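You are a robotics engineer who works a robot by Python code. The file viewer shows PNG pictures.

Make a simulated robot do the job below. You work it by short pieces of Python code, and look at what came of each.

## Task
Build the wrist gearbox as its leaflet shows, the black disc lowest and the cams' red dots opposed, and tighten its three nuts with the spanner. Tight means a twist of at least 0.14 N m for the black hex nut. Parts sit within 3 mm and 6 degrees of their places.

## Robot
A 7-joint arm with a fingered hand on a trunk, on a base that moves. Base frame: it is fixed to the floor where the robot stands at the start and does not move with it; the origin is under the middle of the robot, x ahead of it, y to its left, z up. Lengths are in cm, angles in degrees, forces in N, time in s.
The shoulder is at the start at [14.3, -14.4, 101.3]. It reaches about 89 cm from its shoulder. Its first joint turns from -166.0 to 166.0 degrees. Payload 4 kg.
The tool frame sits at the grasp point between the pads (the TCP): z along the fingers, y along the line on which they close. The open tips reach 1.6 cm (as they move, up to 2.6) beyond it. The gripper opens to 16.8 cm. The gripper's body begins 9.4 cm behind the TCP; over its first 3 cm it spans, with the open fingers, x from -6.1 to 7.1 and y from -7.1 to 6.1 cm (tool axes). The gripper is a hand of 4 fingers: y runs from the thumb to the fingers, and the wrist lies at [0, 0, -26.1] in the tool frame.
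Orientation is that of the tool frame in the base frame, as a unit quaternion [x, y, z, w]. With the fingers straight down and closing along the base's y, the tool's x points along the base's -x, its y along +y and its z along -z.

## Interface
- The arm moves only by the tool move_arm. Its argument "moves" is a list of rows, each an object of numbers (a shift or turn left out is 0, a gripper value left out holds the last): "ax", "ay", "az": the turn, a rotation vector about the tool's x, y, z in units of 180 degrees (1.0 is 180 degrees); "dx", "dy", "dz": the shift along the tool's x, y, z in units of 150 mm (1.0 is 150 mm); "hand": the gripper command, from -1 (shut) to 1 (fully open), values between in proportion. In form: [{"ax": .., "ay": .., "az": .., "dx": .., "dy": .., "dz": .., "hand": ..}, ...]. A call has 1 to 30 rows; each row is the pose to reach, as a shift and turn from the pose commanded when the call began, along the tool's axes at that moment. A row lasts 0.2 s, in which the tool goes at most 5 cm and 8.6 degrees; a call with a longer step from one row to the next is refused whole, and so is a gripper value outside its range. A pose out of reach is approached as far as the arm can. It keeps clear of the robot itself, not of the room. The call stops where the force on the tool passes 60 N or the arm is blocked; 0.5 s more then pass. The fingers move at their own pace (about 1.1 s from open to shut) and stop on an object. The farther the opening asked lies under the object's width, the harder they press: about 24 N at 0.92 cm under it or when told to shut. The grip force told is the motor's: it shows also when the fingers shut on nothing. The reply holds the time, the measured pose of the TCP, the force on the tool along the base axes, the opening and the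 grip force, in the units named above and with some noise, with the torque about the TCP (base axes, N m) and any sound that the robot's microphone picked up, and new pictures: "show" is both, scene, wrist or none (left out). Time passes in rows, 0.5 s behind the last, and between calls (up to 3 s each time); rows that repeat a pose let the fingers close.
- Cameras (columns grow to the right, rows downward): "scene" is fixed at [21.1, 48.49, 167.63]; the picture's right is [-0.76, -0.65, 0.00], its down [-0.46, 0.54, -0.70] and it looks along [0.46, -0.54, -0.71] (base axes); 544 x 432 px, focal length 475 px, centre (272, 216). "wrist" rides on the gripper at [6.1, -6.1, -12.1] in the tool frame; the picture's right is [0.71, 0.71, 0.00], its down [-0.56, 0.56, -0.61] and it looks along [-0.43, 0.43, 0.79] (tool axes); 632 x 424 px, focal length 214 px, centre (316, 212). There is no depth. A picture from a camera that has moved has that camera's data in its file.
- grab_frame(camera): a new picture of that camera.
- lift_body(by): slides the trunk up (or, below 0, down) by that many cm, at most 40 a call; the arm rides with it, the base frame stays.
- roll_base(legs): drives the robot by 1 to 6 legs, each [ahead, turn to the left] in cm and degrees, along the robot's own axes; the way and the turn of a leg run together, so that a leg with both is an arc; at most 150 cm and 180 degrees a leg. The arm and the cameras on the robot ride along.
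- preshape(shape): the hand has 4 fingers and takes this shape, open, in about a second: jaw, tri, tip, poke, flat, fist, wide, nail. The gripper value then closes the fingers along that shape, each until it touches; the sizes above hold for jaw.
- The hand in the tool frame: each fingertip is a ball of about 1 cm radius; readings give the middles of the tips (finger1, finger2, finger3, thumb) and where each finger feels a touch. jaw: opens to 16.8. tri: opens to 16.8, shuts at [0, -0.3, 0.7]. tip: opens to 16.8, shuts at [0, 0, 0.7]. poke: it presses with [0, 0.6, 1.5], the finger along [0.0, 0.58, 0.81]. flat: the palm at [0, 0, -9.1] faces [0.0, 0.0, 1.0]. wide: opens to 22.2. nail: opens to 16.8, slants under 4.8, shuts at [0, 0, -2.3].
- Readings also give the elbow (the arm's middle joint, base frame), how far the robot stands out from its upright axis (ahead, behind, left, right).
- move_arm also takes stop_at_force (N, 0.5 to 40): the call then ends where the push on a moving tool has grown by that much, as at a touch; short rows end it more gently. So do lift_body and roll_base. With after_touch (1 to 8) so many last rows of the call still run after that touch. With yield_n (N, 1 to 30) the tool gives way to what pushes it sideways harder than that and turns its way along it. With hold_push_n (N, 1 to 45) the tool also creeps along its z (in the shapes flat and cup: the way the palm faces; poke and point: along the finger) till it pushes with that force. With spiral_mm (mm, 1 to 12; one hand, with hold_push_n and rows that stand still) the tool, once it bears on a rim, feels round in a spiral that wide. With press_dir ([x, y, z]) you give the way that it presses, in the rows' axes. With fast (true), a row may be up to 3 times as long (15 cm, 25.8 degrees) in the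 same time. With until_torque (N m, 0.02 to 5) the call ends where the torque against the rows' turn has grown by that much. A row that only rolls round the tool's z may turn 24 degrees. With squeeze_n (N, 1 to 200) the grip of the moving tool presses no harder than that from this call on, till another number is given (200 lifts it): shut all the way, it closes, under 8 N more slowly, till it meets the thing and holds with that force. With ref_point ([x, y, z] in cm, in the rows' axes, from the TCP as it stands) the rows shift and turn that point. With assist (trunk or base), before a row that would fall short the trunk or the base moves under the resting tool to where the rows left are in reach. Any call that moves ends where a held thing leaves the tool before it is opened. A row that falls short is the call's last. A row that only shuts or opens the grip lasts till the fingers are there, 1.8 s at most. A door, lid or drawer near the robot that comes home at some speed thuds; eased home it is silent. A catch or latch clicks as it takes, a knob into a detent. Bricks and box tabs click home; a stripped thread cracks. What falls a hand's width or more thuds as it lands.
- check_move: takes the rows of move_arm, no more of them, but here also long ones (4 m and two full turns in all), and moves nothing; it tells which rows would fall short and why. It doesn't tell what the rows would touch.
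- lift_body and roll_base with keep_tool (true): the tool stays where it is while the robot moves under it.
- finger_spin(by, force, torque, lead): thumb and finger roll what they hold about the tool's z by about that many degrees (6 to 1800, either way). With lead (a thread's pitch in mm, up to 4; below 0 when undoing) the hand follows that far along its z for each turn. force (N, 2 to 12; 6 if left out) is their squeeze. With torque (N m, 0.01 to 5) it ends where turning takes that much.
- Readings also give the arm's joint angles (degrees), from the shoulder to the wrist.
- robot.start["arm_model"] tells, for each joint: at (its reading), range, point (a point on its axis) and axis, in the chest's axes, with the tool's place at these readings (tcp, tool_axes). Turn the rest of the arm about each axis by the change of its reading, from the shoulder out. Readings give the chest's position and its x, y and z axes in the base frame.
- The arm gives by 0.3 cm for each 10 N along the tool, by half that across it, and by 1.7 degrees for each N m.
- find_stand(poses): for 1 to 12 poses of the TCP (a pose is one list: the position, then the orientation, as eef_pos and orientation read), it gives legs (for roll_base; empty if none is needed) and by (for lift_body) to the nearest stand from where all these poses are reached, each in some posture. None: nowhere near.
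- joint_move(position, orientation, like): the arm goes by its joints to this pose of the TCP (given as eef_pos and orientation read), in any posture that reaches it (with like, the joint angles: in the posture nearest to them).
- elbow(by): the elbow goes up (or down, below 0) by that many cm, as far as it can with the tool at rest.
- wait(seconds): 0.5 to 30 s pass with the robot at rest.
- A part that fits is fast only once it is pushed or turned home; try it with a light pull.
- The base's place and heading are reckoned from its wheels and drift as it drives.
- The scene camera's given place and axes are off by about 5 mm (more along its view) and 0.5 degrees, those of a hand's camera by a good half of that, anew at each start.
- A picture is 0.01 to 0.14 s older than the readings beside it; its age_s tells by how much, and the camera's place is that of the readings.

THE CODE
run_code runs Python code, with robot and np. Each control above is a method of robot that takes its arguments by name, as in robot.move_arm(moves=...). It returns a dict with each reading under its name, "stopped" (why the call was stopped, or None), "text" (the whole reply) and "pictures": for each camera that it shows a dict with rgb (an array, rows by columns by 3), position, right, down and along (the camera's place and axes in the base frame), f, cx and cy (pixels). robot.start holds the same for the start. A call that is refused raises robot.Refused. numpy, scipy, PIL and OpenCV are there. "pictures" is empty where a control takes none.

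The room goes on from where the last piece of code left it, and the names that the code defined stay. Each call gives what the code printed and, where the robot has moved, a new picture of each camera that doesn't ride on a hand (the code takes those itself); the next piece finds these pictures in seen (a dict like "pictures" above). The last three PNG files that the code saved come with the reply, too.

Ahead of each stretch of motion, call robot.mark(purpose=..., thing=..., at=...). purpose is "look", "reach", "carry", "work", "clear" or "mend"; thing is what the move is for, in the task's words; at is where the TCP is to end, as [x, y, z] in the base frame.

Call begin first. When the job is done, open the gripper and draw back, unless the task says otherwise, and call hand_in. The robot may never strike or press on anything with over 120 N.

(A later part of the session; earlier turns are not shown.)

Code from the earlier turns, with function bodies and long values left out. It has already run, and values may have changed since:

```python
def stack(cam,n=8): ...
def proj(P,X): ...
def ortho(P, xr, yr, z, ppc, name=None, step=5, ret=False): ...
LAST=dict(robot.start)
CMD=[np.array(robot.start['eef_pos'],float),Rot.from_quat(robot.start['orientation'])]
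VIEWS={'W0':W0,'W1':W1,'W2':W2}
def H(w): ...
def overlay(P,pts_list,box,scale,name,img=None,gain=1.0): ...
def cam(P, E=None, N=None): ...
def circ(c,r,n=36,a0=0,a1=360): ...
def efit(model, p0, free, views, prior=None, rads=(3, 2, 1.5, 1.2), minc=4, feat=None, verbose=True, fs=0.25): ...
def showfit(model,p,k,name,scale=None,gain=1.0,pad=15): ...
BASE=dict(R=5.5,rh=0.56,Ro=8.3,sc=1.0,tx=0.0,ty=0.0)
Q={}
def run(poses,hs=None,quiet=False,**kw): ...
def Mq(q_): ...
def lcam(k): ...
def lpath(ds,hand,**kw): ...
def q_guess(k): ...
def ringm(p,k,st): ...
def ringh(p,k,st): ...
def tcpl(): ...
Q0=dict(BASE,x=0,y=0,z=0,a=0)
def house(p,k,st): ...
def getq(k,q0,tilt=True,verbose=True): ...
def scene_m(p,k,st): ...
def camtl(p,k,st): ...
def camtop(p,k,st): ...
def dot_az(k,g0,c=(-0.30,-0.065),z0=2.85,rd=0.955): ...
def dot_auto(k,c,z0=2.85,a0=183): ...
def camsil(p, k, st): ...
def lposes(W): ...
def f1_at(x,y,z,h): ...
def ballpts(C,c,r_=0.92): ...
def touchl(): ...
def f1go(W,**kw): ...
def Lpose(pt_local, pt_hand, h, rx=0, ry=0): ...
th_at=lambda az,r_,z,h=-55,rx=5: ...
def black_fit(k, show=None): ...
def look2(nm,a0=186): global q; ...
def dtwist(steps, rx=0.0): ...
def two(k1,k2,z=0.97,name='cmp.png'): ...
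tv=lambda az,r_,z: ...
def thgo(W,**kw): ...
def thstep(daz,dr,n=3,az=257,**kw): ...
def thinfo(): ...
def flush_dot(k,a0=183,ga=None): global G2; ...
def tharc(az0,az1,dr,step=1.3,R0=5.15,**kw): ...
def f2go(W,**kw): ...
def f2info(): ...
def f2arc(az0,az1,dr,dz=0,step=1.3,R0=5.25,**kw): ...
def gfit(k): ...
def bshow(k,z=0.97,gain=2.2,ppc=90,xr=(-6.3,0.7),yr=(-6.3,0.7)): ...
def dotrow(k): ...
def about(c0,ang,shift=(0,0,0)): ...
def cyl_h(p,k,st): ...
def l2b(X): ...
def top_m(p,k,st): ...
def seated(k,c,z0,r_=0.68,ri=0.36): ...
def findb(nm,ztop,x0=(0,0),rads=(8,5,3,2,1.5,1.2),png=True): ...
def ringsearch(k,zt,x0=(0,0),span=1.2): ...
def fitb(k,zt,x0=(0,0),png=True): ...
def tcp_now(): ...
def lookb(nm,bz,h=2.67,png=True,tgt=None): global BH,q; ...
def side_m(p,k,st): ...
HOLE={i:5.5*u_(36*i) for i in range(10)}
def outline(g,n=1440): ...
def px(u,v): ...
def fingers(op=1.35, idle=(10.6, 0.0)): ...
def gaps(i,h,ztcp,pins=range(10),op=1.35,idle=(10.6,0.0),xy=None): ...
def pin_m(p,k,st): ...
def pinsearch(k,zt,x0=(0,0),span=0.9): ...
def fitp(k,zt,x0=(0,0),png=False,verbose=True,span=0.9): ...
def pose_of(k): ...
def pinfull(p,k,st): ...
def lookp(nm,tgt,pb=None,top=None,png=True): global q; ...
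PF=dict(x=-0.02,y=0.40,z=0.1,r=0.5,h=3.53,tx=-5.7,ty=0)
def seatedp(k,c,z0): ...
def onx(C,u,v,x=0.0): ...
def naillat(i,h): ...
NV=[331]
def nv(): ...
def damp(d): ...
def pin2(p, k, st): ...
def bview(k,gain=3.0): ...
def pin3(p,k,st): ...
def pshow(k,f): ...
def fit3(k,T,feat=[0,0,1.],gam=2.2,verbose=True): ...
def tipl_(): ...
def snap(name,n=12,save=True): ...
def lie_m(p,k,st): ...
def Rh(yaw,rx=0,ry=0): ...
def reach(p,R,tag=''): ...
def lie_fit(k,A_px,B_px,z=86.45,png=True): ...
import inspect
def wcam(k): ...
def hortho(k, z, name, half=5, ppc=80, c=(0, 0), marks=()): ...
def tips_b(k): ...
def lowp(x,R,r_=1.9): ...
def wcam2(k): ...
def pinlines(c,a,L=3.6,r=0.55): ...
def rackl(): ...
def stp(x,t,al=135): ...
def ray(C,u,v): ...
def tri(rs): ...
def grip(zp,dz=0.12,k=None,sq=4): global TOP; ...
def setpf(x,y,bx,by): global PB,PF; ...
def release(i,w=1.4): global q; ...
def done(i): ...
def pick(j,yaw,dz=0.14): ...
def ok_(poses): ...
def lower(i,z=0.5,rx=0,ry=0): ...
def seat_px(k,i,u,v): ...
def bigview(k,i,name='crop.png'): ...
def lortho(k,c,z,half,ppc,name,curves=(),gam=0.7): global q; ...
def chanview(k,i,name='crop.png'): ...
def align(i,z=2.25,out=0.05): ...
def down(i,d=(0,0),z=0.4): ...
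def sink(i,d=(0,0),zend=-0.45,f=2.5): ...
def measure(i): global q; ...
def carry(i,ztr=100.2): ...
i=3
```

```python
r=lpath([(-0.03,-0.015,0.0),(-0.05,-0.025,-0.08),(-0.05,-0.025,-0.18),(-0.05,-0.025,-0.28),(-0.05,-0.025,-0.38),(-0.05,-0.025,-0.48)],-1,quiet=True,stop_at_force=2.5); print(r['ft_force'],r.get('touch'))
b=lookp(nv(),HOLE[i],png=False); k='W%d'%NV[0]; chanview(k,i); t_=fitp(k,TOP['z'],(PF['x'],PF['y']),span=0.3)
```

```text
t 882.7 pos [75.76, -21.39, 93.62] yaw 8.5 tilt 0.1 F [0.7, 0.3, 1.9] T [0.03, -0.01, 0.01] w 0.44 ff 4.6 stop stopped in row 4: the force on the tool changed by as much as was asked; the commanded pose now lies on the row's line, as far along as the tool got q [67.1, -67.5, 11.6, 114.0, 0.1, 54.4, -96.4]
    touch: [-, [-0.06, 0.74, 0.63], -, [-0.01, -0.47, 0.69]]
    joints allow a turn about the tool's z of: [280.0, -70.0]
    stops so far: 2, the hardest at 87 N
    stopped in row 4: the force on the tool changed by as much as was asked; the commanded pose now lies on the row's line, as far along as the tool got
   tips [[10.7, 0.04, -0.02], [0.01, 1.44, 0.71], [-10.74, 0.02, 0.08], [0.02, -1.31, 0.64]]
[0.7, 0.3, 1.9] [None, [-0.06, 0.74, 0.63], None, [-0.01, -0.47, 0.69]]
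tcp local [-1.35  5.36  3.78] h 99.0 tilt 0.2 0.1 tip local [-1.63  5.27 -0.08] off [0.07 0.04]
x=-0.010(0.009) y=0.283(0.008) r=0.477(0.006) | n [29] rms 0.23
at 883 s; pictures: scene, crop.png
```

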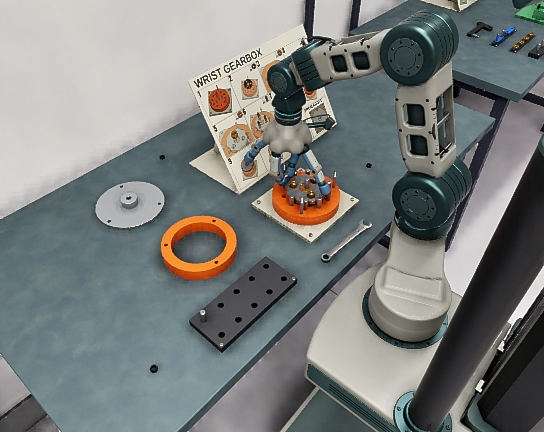

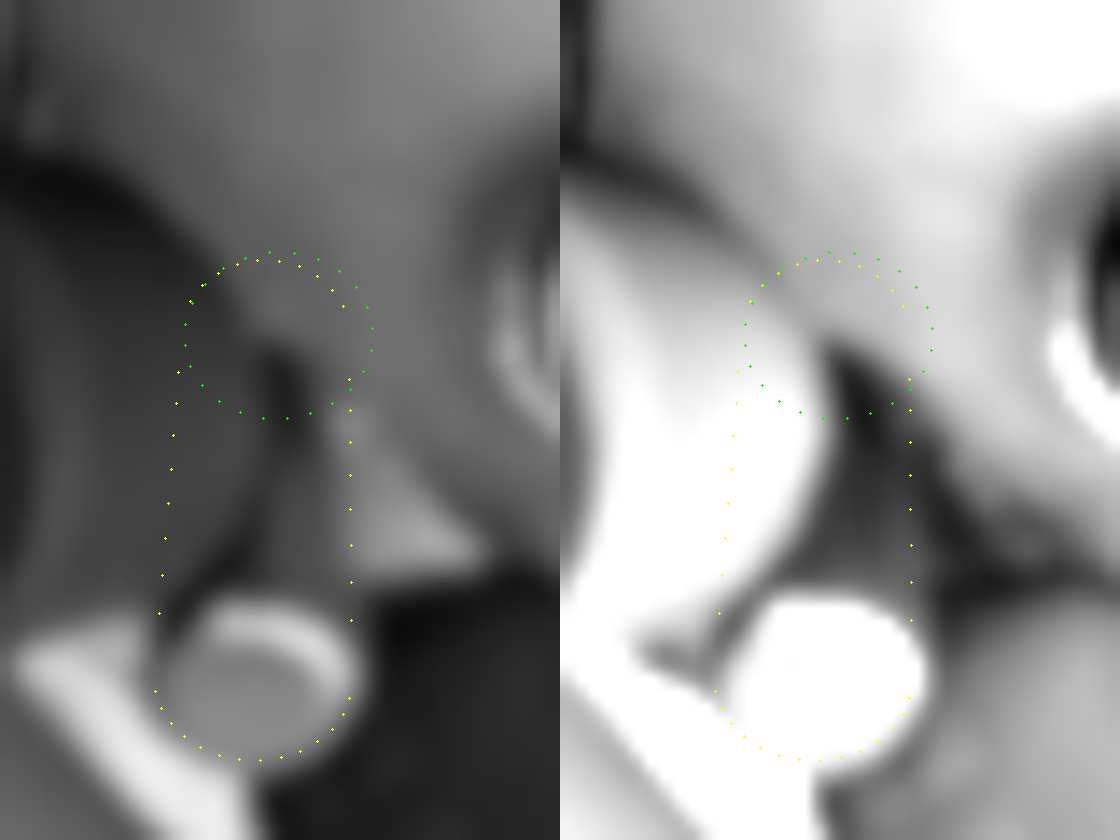

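```python
r=lpath([(-0.02,-0.01,0.15),(-0.06,-0.05,0.22),(-0.09,-0.08,0.22)],-1,quiet=True); print(r['ft_force'],r.get('touch'))
b=lookp(nv(),HOLE[i],png=False); k='W%d'%NV[0]; chanview(k,i); t_=fitp(k,TOP['z'],(PF['x'],PF['y']),span=0.3)
for x in ['W%d'%(NV[0]-n) for n in (4,3,2,1,0)]:
    out=[]
    for r_ in (184,187,190,193):
        a=(VIEWS[x]['rgb'][r_,320:331,0]/255.)**2.2; g=np.diff(a); j=g.argmax(); w=np.maximum(g[max(j-2,0):j+3],0); out.append(round(float(320.5+(np.arange(max(j-2,0),max(j-2,0)+len(w))*w).sum()/w.sum()),2))
    print(x,out)
```

```text
[0.0, 0.0, 0.2] [None, [-0.1, 0.67, 0.58], None, [0.01, -0.51, 0.72]]
tcp local [-1.53  5.22  3.99] h 99.0 tilt 0.2 -0.0 tip local [-1.8   5.13  0.12] off [-0.1 -0.1]
x=-0.047(0.010) y=0.218(0.008) r=0.455(0.006) | n [29] rms 0.26
W441 [324.32, 324.34, 324.4, 324.41]
W442 [323.18, 323.75, 324.54, 324.69]
W443 [322.64, 323.32, 324.45, 324.54]
W444 [322.94, 323.31, 324.44, 324.69]
W445 [322.96, 323.3, 324.41, 324.59]
at 884 s; pictures: scene, crop.png
```

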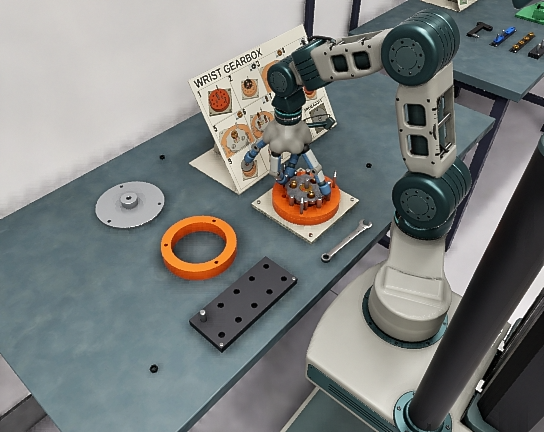

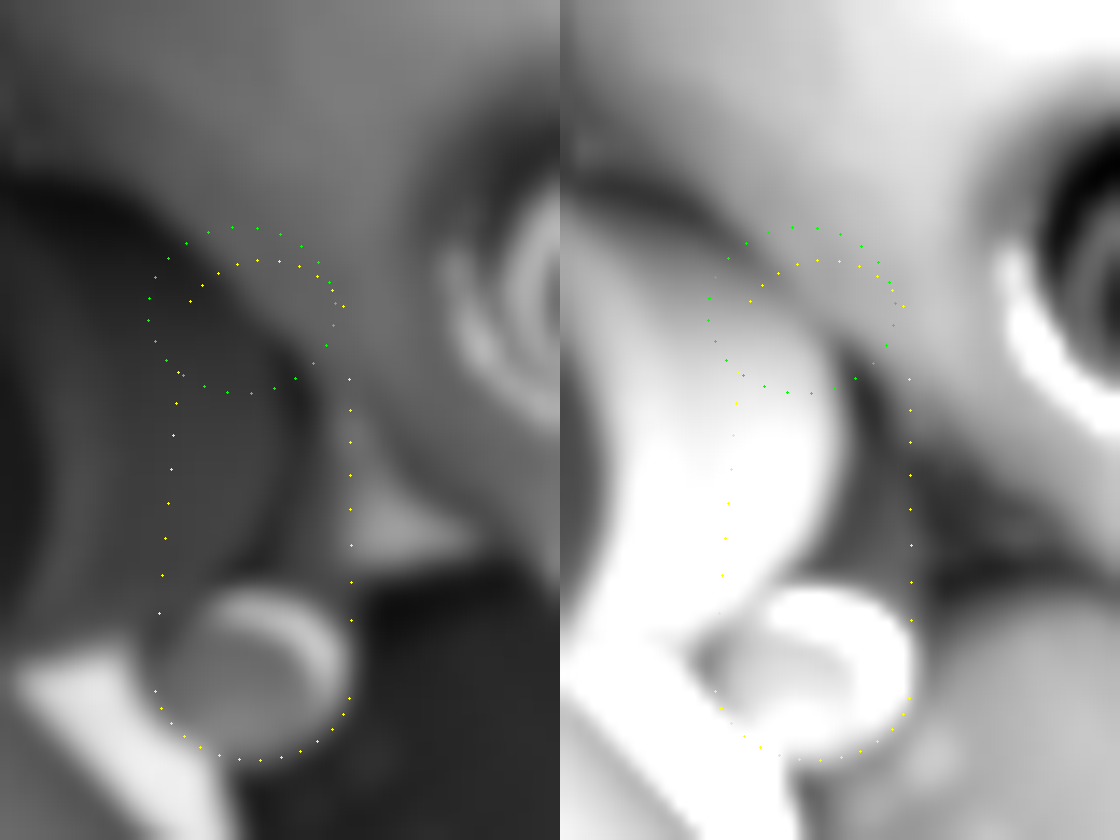

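```python
b=sink(i,(0.03,0.03),f=3.0)
```

```text
stop: False F [1.8, 0.5, 2.0] [None, [-0.03, 0.71, 0.55], None, [0.23, -0.68, 0.96]]
tcp local [-1.48  5.35  3.46] h 99.0 tilt 0.1 0.1 tip local [-1.76  5.26 -0.4 ] off [-0.06  0.03]
x=0.000(0.009) y=0.287(0.008) r=0.468(0.006) | n [30] rms 0.27
top moved -0.02 0.06
at 885 s; pictures: scene, crop.png
```

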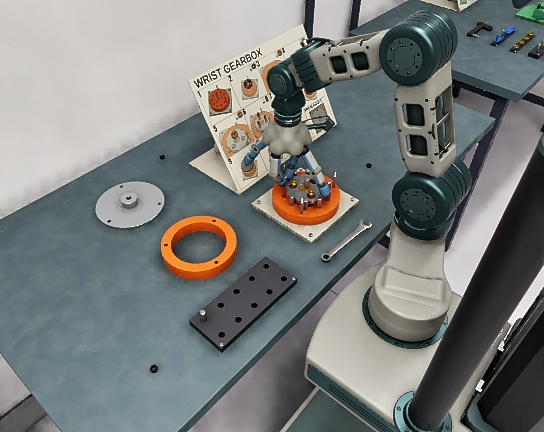

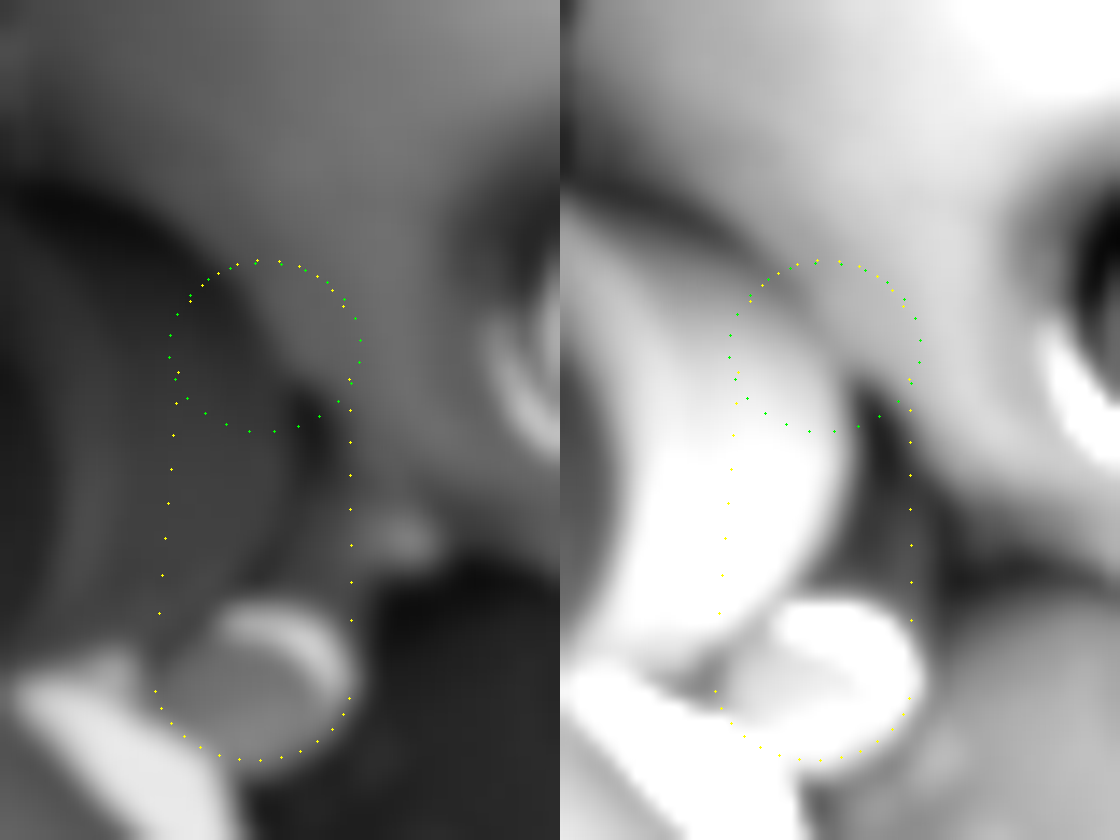

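```python
z=release(i,1.35); assert 2.35<z<2.95
done(3)
k=pick(8,45,0.17)
i=4; carry(i); measure(i)
```

```text
w 1.36 [None, None, None, [0.55, -1.93, 1.21]] []
x=-0.122(0.008) y=0.248(0.007) r=0.497(0.005) | n [30] rms 0.20
top on the axis at z 2.63, side miss 0.04
x=-0.358(0.007) y=0.360(0.007) r=0.466(0.005) | n [36] rms 0.18
x=-0.166(0.007) y=0.210(0.007) r=0.464(0.005) | n [36] rms 0.22
x=-0.099(0.006) y=0.188(0.007) r=0.464(0.005) | n [36] rms 0.19
x=0.001(0.007) y=0.200(0.007) r=0.460(0.005) | n [36] rms 0.22
x=0.013(0.006) y=0.318(0.007) r=0.475(0.004) | n [36] rms 0.17
w 0.47 ff 3.9 [None, [-0.02, 0.7, 0.7], None, [-0.02, -0.52, 0.78]] [[11.29, 0.08, -0.4], [0.03, 1.39, 0.75], [-11.33, -0.04, -0.42], [-0.05, -1.37, 0.67]] top {'x': 0.01, 'y': 0.32, 'z': -0.22, 'x0': 0.0, 'y0': 0.26}
w 0.41 ff 4.0 [None, [0.01, 0.71, 0.71], None, [-0.05, -0.45, 0.8]] [62.5, -67.5, 3.7, 117.8, 0.1, 58.7, -128.3]
x=0.034(0.007) y=0.298(0.007) r=0.463(0.005) | n [35] rms 0.22
x=0.015(0.028) y=0.312(0.031) bx=-0.017(0.011) by=0.190(0.020) | n [22] rms 0.09
x=0.011(0.028) y=0.315(0.031) bx=-0.016(0.011) by=0.203(0.020) | n [22] rms 0.09
tilt -1.5 0.8 tip from hole [-0.07  0.27  2.65]
at 898 s; pictures: scene, crop.png
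```

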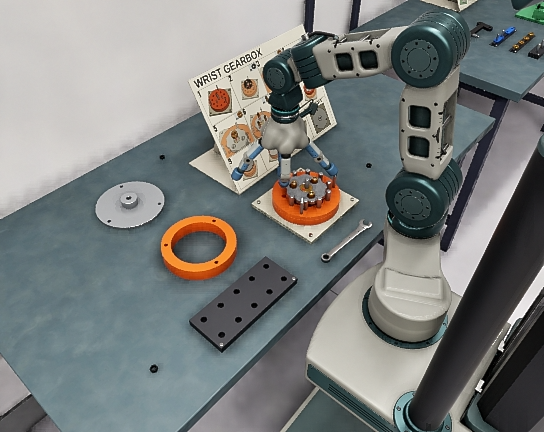

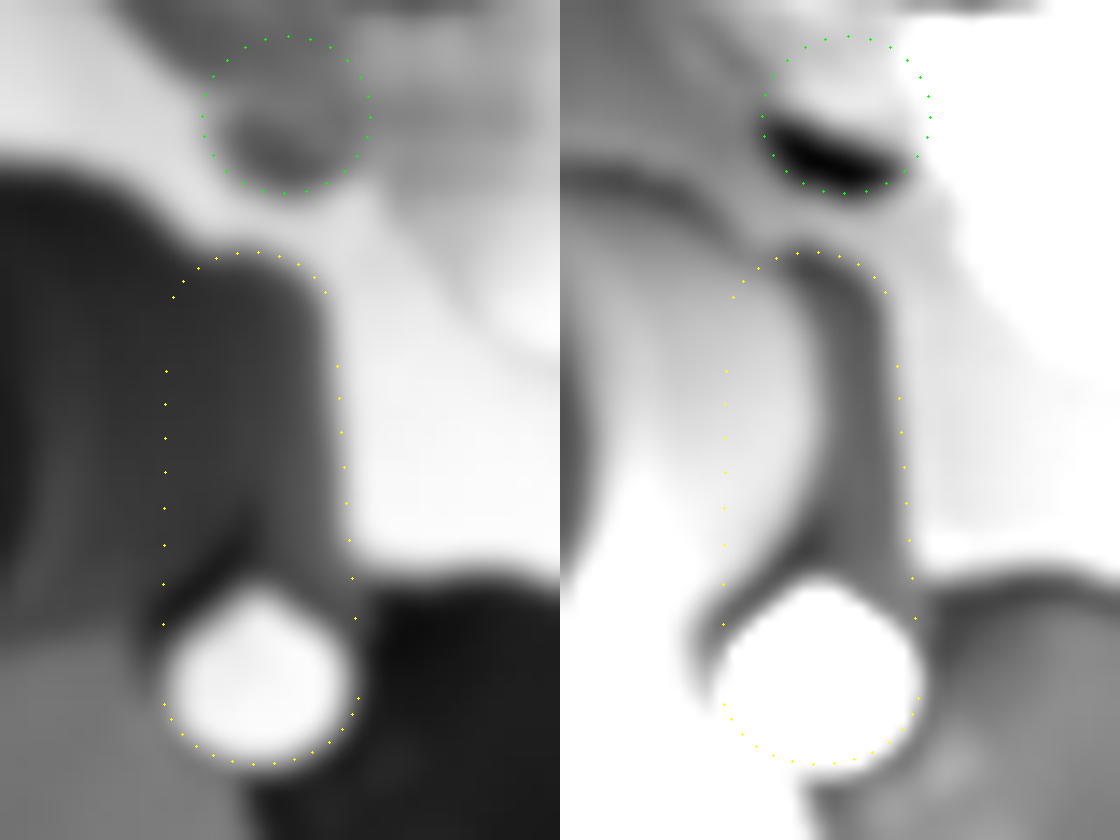

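```python
b=down(i,(0.015,-0.2))
```

```text
None [-0.6, -0.7, 0.3] [None, [-0.07, 0.72, 0.7], None, [0.08, -0.51, 0.73]]
tcp local [-4.27  3.45  4.24] h 135.4 tilt -0.1 -0.4 tip local [-4.38  3.28  0.34] off [0.07 0.04]
x=0.030(0.007) y=0.297(0.007) r=0.466(0.005) | n [35] rms 0.22
at 900 s; pictures: scene, crop.png
```

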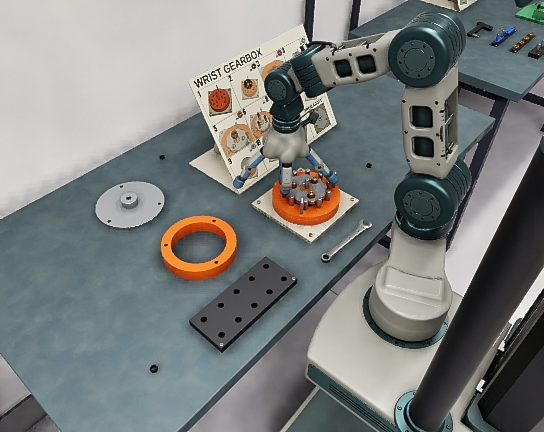

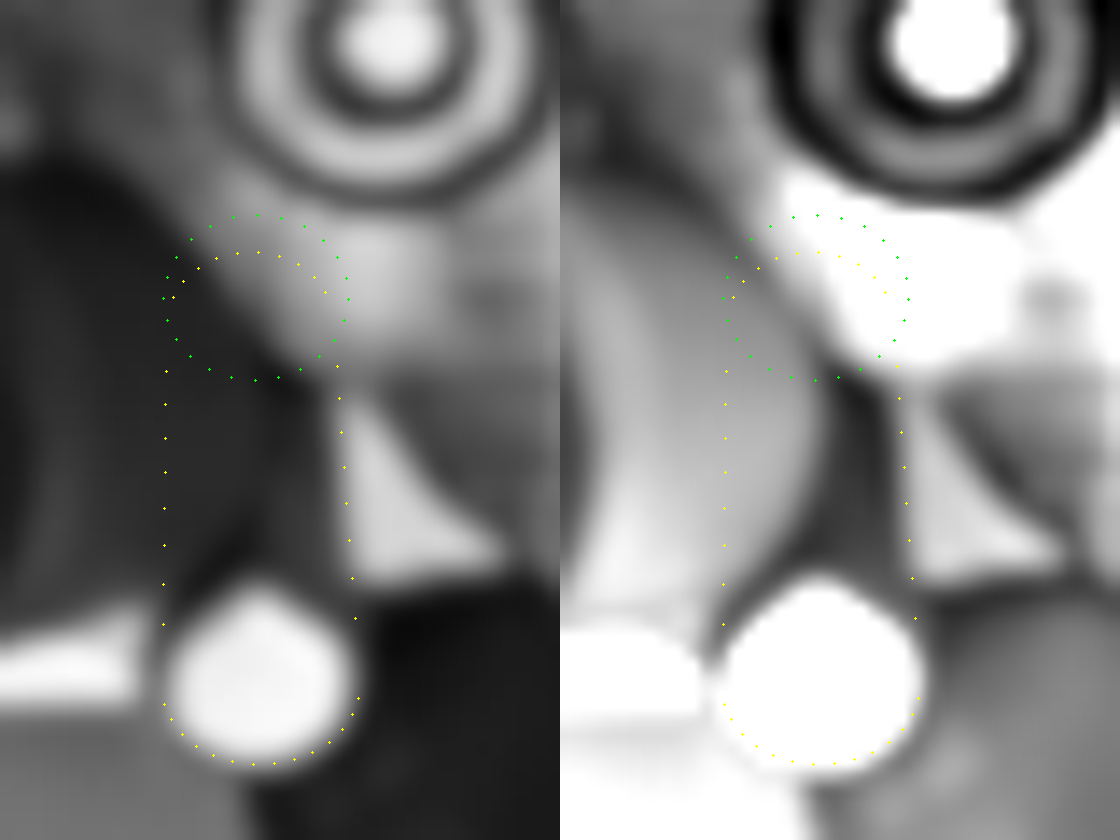

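```python
b=sink(i,(-0.065,-0.03),f=3.0)
```

```text
t 900.9 pos [73.73, -18.28, 93.78] yaw 44.9 tilt 0.2 F [0.4, -0.6, 1.1] T [0.02, -0.05, -0.03] w 0.41 ff 4.3 stop stopped in row 3: the force on the tool changed by as much as was asked; the commanded pose now lies on the row's line, as far along as the tool got q [67.3, -73.3, 8.5, 117.7, 0.1, 54.0, -127.4]
    touch: [-, [-0.04, 0.71, 0.77], -, [0.09, -0.67, 0.86]]
    joints allow a turn about the tool's z of: [310.0, -40.0]
    stops so far: 2, the hardest at 87 N
    stopped in row 3: the force on the tool changed by as much as was asked; the commanded pose now lies on the row's line, as far along as the tool got
   tips [[11.38, 0.03, -0.45], [0.03, 1.39, 0.75], [-10.68, -0.04, 0.01], [0.0, -1.35, 0.67]]
stop: True F [0.4, -0.6, 1.1] [None, [-0.04, 0.71, 0.77], None, [0.09, -0.67, 0.86]]
tcp local [-4.55  3.05  3.76] h 137.1 tilt -0.0 -0.2 tip local [-4.67  2.88 -0.13] off [-0.22 -0.35]
x=0.035(0.007) y=0.308(0.007) r=0.464(0.005) | n [34] rms 0.20
top moved 0.00 0.01
at 901 s; pictures: scene, crop.png
```

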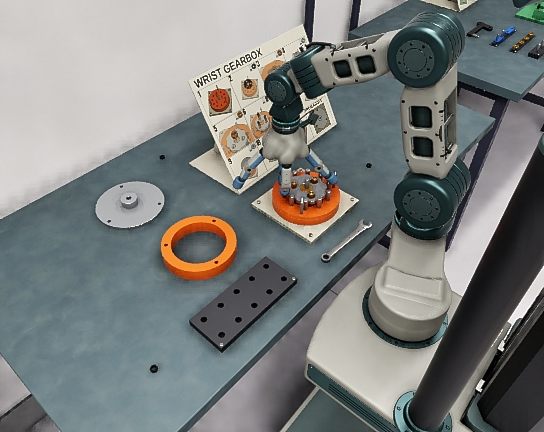

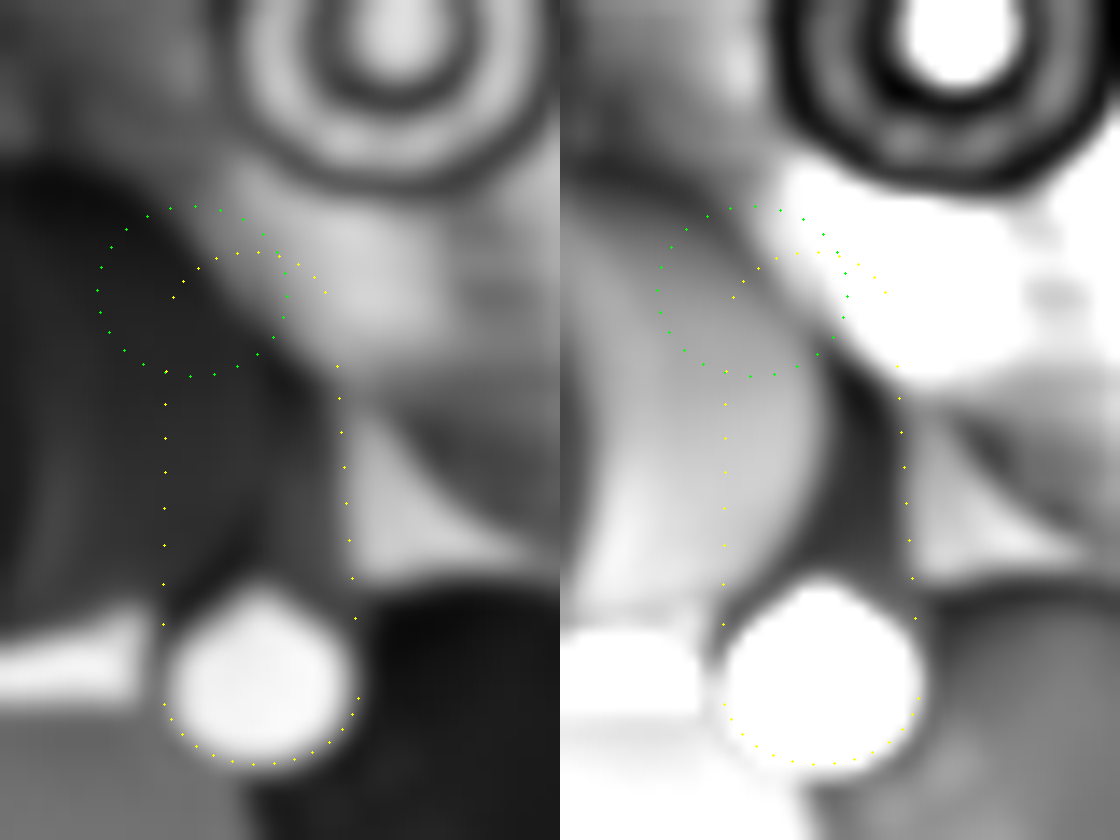

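```python
k='W%d'%NV[0]; k0='W%d'%(NV[0]-1); q0=getq(k0,q_guess(k0)); print(VIEWS[k0]['rd']['eef_pos'],VIEWS[k]['rd']['eef_pos'])
g={a:b_ for a,b_ in q0.items() if a!='_data'}; g['z']+=0.25
q=efit(house,g,['x','y','z','a'],[k],rads=(3,2,1.5,1.2)); print(tcpl(),-q['a'],(tipl_()-HOLE[i]).round(2))
showfit(house,q,k,'fit.png',pad=10); chanview(k,i)
```

```text
x=-5.434(0.009) y=-0.539(0.007) z=-4.274(0.011) a=-135.444(0.130) tx=-0.088(0.098) ty=-0.377(0.102) | n [43] rms 0.23
[73.95, -18.23, 94.12] [73.73, -18.28, 93.78]
x=-5.548(0.007) y=-0.615(0.007) z=-4.091(0.011) a=-135.526(0.121) | n [39] rms 0.23
[-4.4   3.47  4.06] 135.52635911379153 [-0.07  0.06  0.16]
at 901 s; pictures: fit.png, crop.png
```

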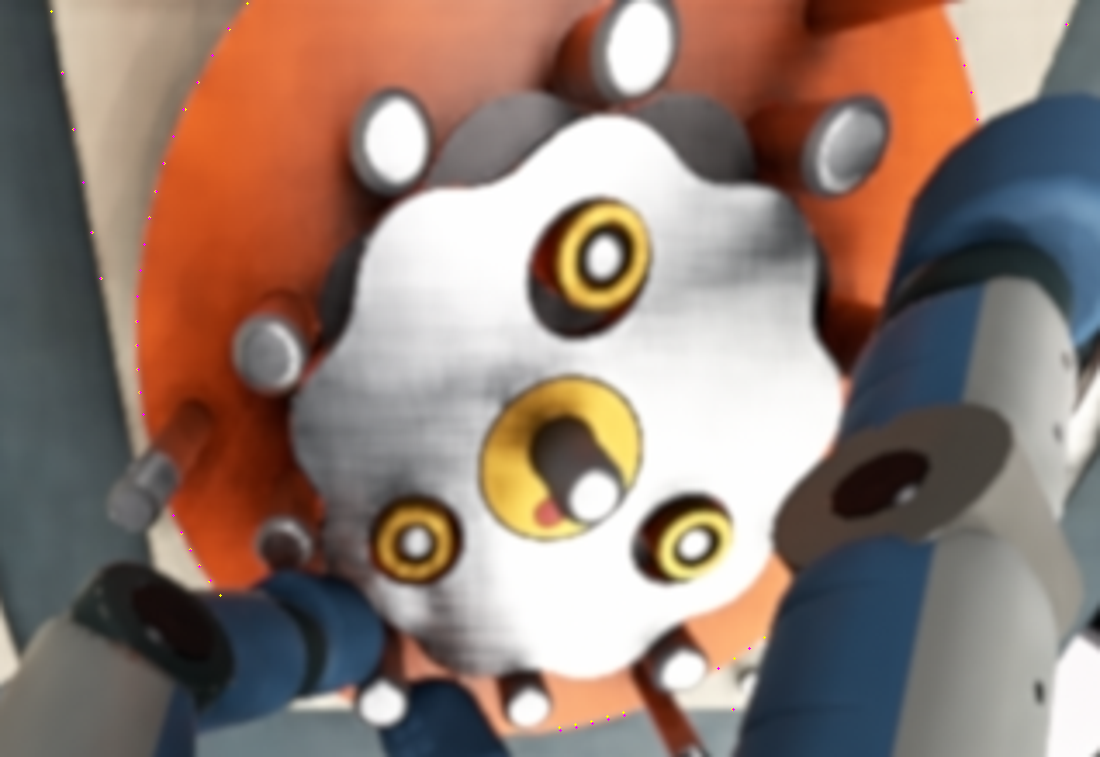

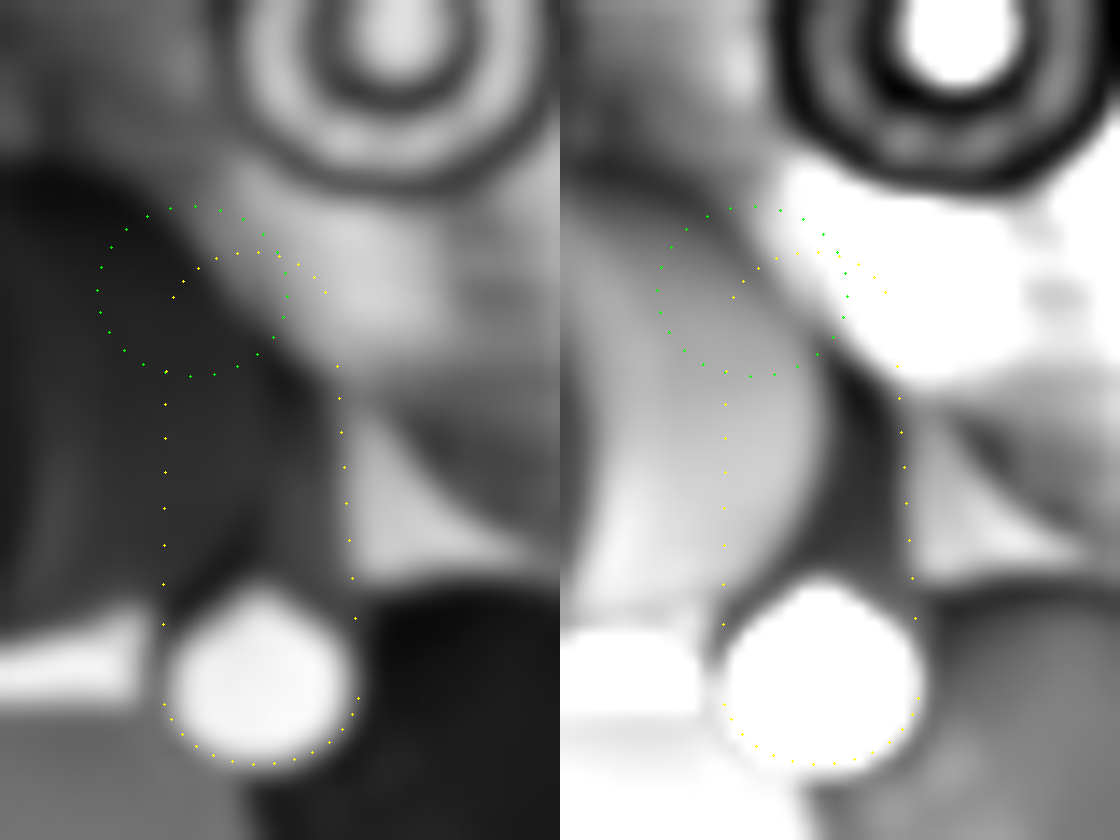

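```python
def relook(i,dz=0):
    global q
    g={a:b_ for a,b_ in q.items() if a!='_data'}; g['z']-=dz
    k=nv(); snap(k,16,save=False); q=efit(house,g,['x','y','z','a'],[k],rads=(3,2,1.5,1.2),verbose=False); Q[k]=q
    print('tcp',tcpl().round(2),'h %.1f'%-q['a'],'tip from hole',(tipl_()-HOLE[i]).round(2),LAST['eef_pos'],LAST['ft_force'],LAST.get('touch')); chanview(k,i); return k
r=lpath([(0.04,-0.03,0.04),(0.045,-0.035,0.0)],-1,quiet=True); k=relook(i); print(LAST['joint angles'])
```

```text
tcp [-4.4   3.47  4.06] h 135.5 tip from hole [-0.07  0.06  0.16] [73.73, -18.28, 93.78] [-0.8, 0.7, 1.5] [None, [0.02, 0.72, 0.74], None, [0.07, -0.73, 0.91]]
[67.3, -73.2, 8.5, 117.7, 0.1, 54.0, -127.4]
at 901 s; pictures: scene, crop.png
```

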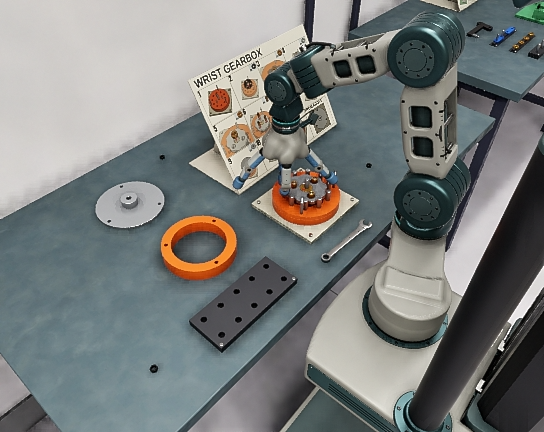

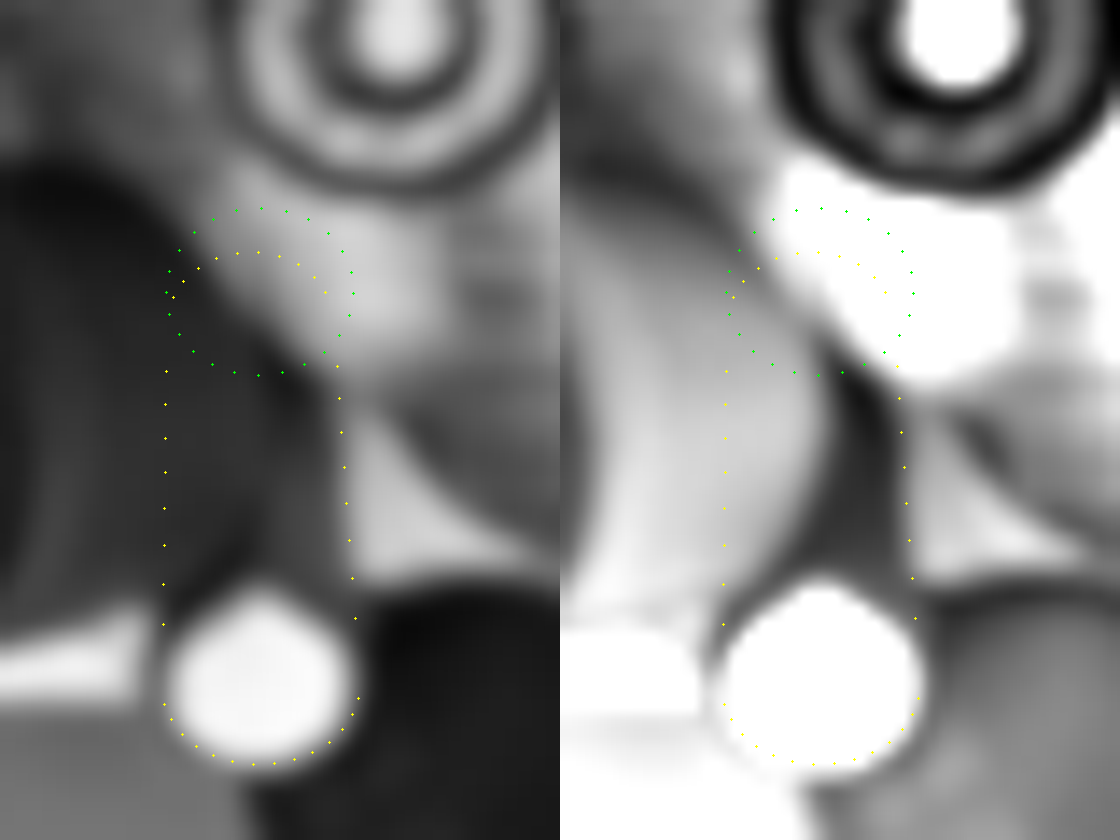

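```python
r=lpath([(0.0,0.0,0.16),(0.035,-0.02,0.18),(0.035,-0.02,0.08),(0.035,-0.02,0.0)],-1,quiet=True); k=relook(i); print(LAST['joint angles'])
```

```text
tcp [-4.39  3.46  4.06] h 135.5 tip from hole [-0.06  0.05  0.16] [73.71, -18.29, 93.79] [0.1, -0.4, 0.4] [None, [-0.01, 0.68, 0.71], None, [0.03, -0.57, 0.93]]
[67.3, -73.2, 8.5, 117.7, 0.1, 54.1, -127.4]
at 902 s; pictures: scene, crop.png
```

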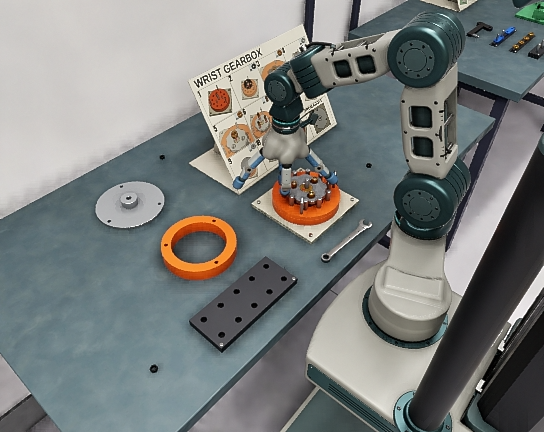

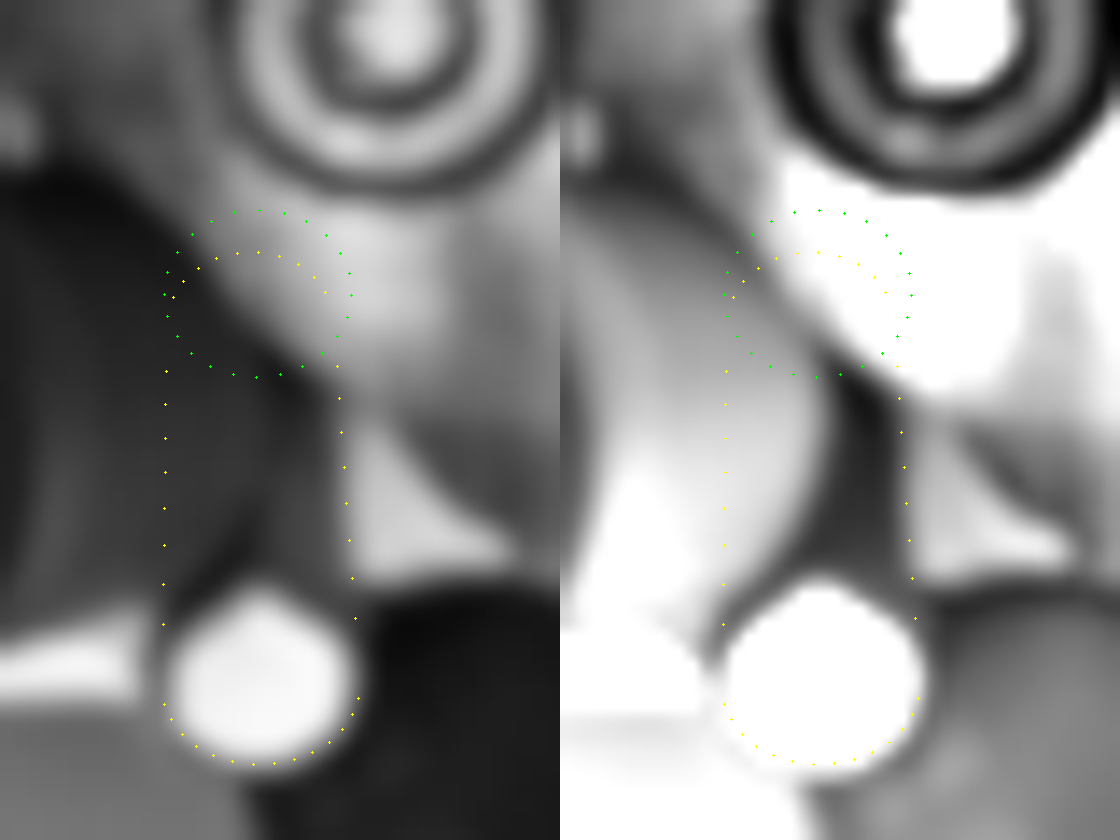

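```python
def pintops(k,js,z=2.67):
    out={}
    for j in js:
        x=np.array([q['x'],q['y'],q['z']])+Mq(q)@np.array([*HOLE[j][:2],z])
        try:
            t_=efit(pin_m,dict(x=x[0],y=x[1],z=x[2],r=0.5),['x','y','r'],[k],rads=(3,2,1.5,1.2),feat=[0.2,0.35,0.6],verbose=False)
            X=Mq(q).T@(np.array([t_['x'],t_['y'],t_['z']])-[q['x'],q['y'],q['z']]); out[j]=(X-HOLE[j])[:2]; print(j,out[j].round(2),'r %.2f'%t_['r'],'n',int(t_['_data'][0][3].sum()))
        except Exception as e: print(j,'fail')
    return out
o=pintops(k,[0,1,2,3,5,6,8,9])
C=lcam(k); overlay(C,[np.vstack([proj(C,circ((*HOLE[j][:2],2.67),0.5,20)[0]) for j in range(10)])],(260,30,470,225),5,'crop.png')
```

```text
0 [-0.08 -0.04] r 0.43 n 29
1 [-0.03 -0.02] r 0.44 n 36
2 [-0.08  0.07] r 0.56 n 31
3 [-0.01 -0.05] r 0.50 n 31
5 [-0.04 -0.04] r 0.44 n 36
6 [-0.06 -0.02] r 0.45 n 36
8 [-0.16 -0.29] r 0.98 n 8
9 [-0.08 -0.07] r 0.44 n 33
at 902 s; pictures: crop.png
```

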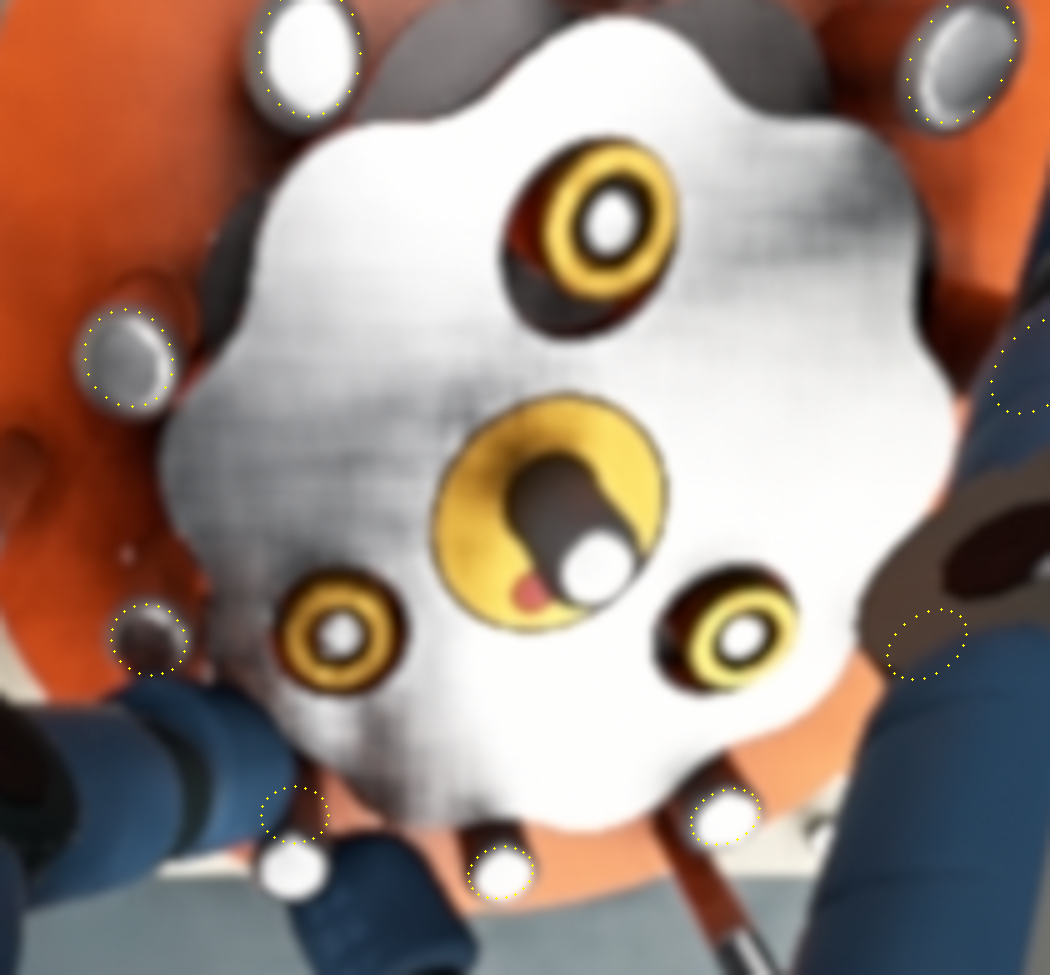

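```python
robot.mark(purpose='clear',thing='pin',at=list(map(float,CMD[0])))
r=run([(CMD[0].copy(),CMD[1])]*2,[H(1.35)]*2,quiet=True); k=relook(i); z=seatedp(k,HOLE[i],2.67)
C=lcam(k); overlay(C,[np.vstack([proj(C,circ((*HOLE[j][:2],2.67),0.5,20)[0]) for j in range(10)])],(260,30,470,225),5,'crop.png')
```

```text
tcp [-4.38  3.45  4.06] h 135.5 tip from hole [-0.05  0.04  0.17] [73.71, -18.29, 93.8] [0.2, -1.4, 0.4] None
x=-0.078(0.007) y=0.277(0.007) r=0.443(0.005) | n [36] rms 0.21
top on the axis at z 2.78, side miss 0.04
at 904 s; pictures: scene, crop.png
```

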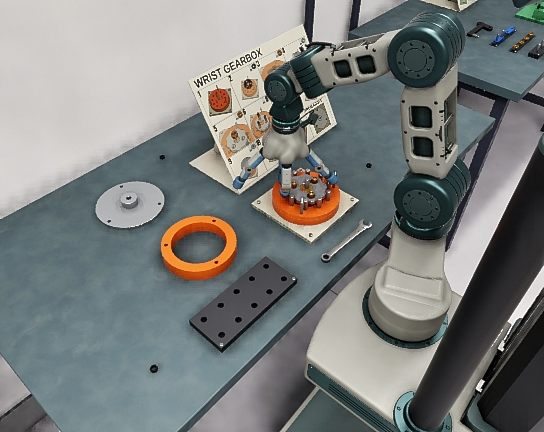

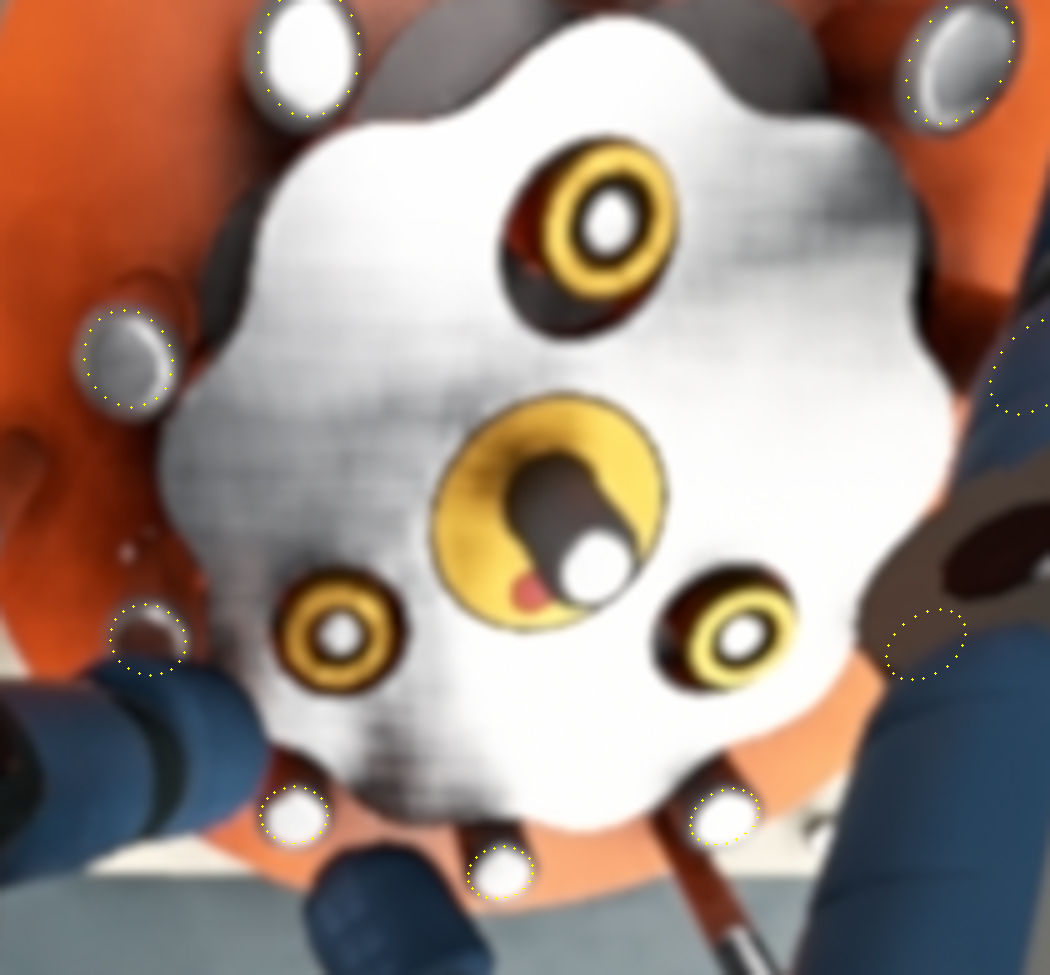

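```python
done(4)
a=lortho(k,(0,0),2.0,2.2,180,'o1.png',gam=1.0) if False else None
Cl=lcam(k); a=ortho(Cl,(-2.4,2.0),(-2.2,2.2),2.0,160,'o1.png',step=1)
print([x for x in VIEWS if not x.startswith('W')])
```

```text
[]
at 904 s; pictures: o1.png
```

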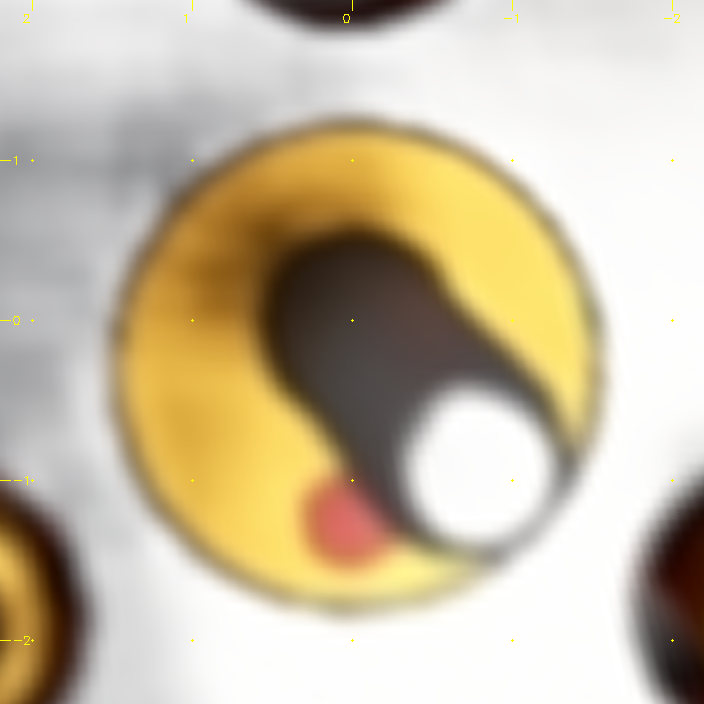

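```python
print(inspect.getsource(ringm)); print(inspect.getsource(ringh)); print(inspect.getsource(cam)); print(BASE, Q0)
S=stack('scene',12); VIEWS['S1']=S
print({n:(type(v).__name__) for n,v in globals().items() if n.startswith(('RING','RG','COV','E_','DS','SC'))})
ortho(S,(68,112),(-6,18),88.85,24,'o1.png',step=2)
```

```text
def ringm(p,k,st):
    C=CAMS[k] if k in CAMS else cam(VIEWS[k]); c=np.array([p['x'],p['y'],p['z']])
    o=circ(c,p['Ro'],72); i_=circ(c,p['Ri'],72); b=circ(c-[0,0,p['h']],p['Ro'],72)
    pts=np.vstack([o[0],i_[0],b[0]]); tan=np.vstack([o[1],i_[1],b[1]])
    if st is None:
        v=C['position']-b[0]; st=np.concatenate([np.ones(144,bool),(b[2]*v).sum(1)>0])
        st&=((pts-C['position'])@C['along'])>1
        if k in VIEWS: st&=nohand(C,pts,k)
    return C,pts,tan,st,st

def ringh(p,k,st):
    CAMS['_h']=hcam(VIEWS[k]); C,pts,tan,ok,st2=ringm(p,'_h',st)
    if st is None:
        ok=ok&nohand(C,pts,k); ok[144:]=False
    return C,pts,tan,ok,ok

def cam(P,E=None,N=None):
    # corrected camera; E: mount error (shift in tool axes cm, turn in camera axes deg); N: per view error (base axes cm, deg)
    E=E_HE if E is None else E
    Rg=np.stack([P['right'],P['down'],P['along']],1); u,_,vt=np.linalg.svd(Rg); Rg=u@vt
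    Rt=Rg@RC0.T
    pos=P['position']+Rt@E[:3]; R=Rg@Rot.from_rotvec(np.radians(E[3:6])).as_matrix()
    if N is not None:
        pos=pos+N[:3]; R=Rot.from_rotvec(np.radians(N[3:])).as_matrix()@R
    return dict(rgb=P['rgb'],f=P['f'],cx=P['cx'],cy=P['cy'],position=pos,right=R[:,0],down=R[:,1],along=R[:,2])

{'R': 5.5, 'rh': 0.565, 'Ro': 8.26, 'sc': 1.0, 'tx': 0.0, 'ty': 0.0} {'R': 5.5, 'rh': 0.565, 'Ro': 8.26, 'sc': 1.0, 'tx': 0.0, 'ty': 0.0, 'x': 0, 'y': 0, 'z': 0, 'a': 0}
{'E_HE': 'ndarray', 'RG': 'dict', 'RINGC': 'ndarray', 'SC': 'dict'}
at 904 s; pictures: o1.png
```

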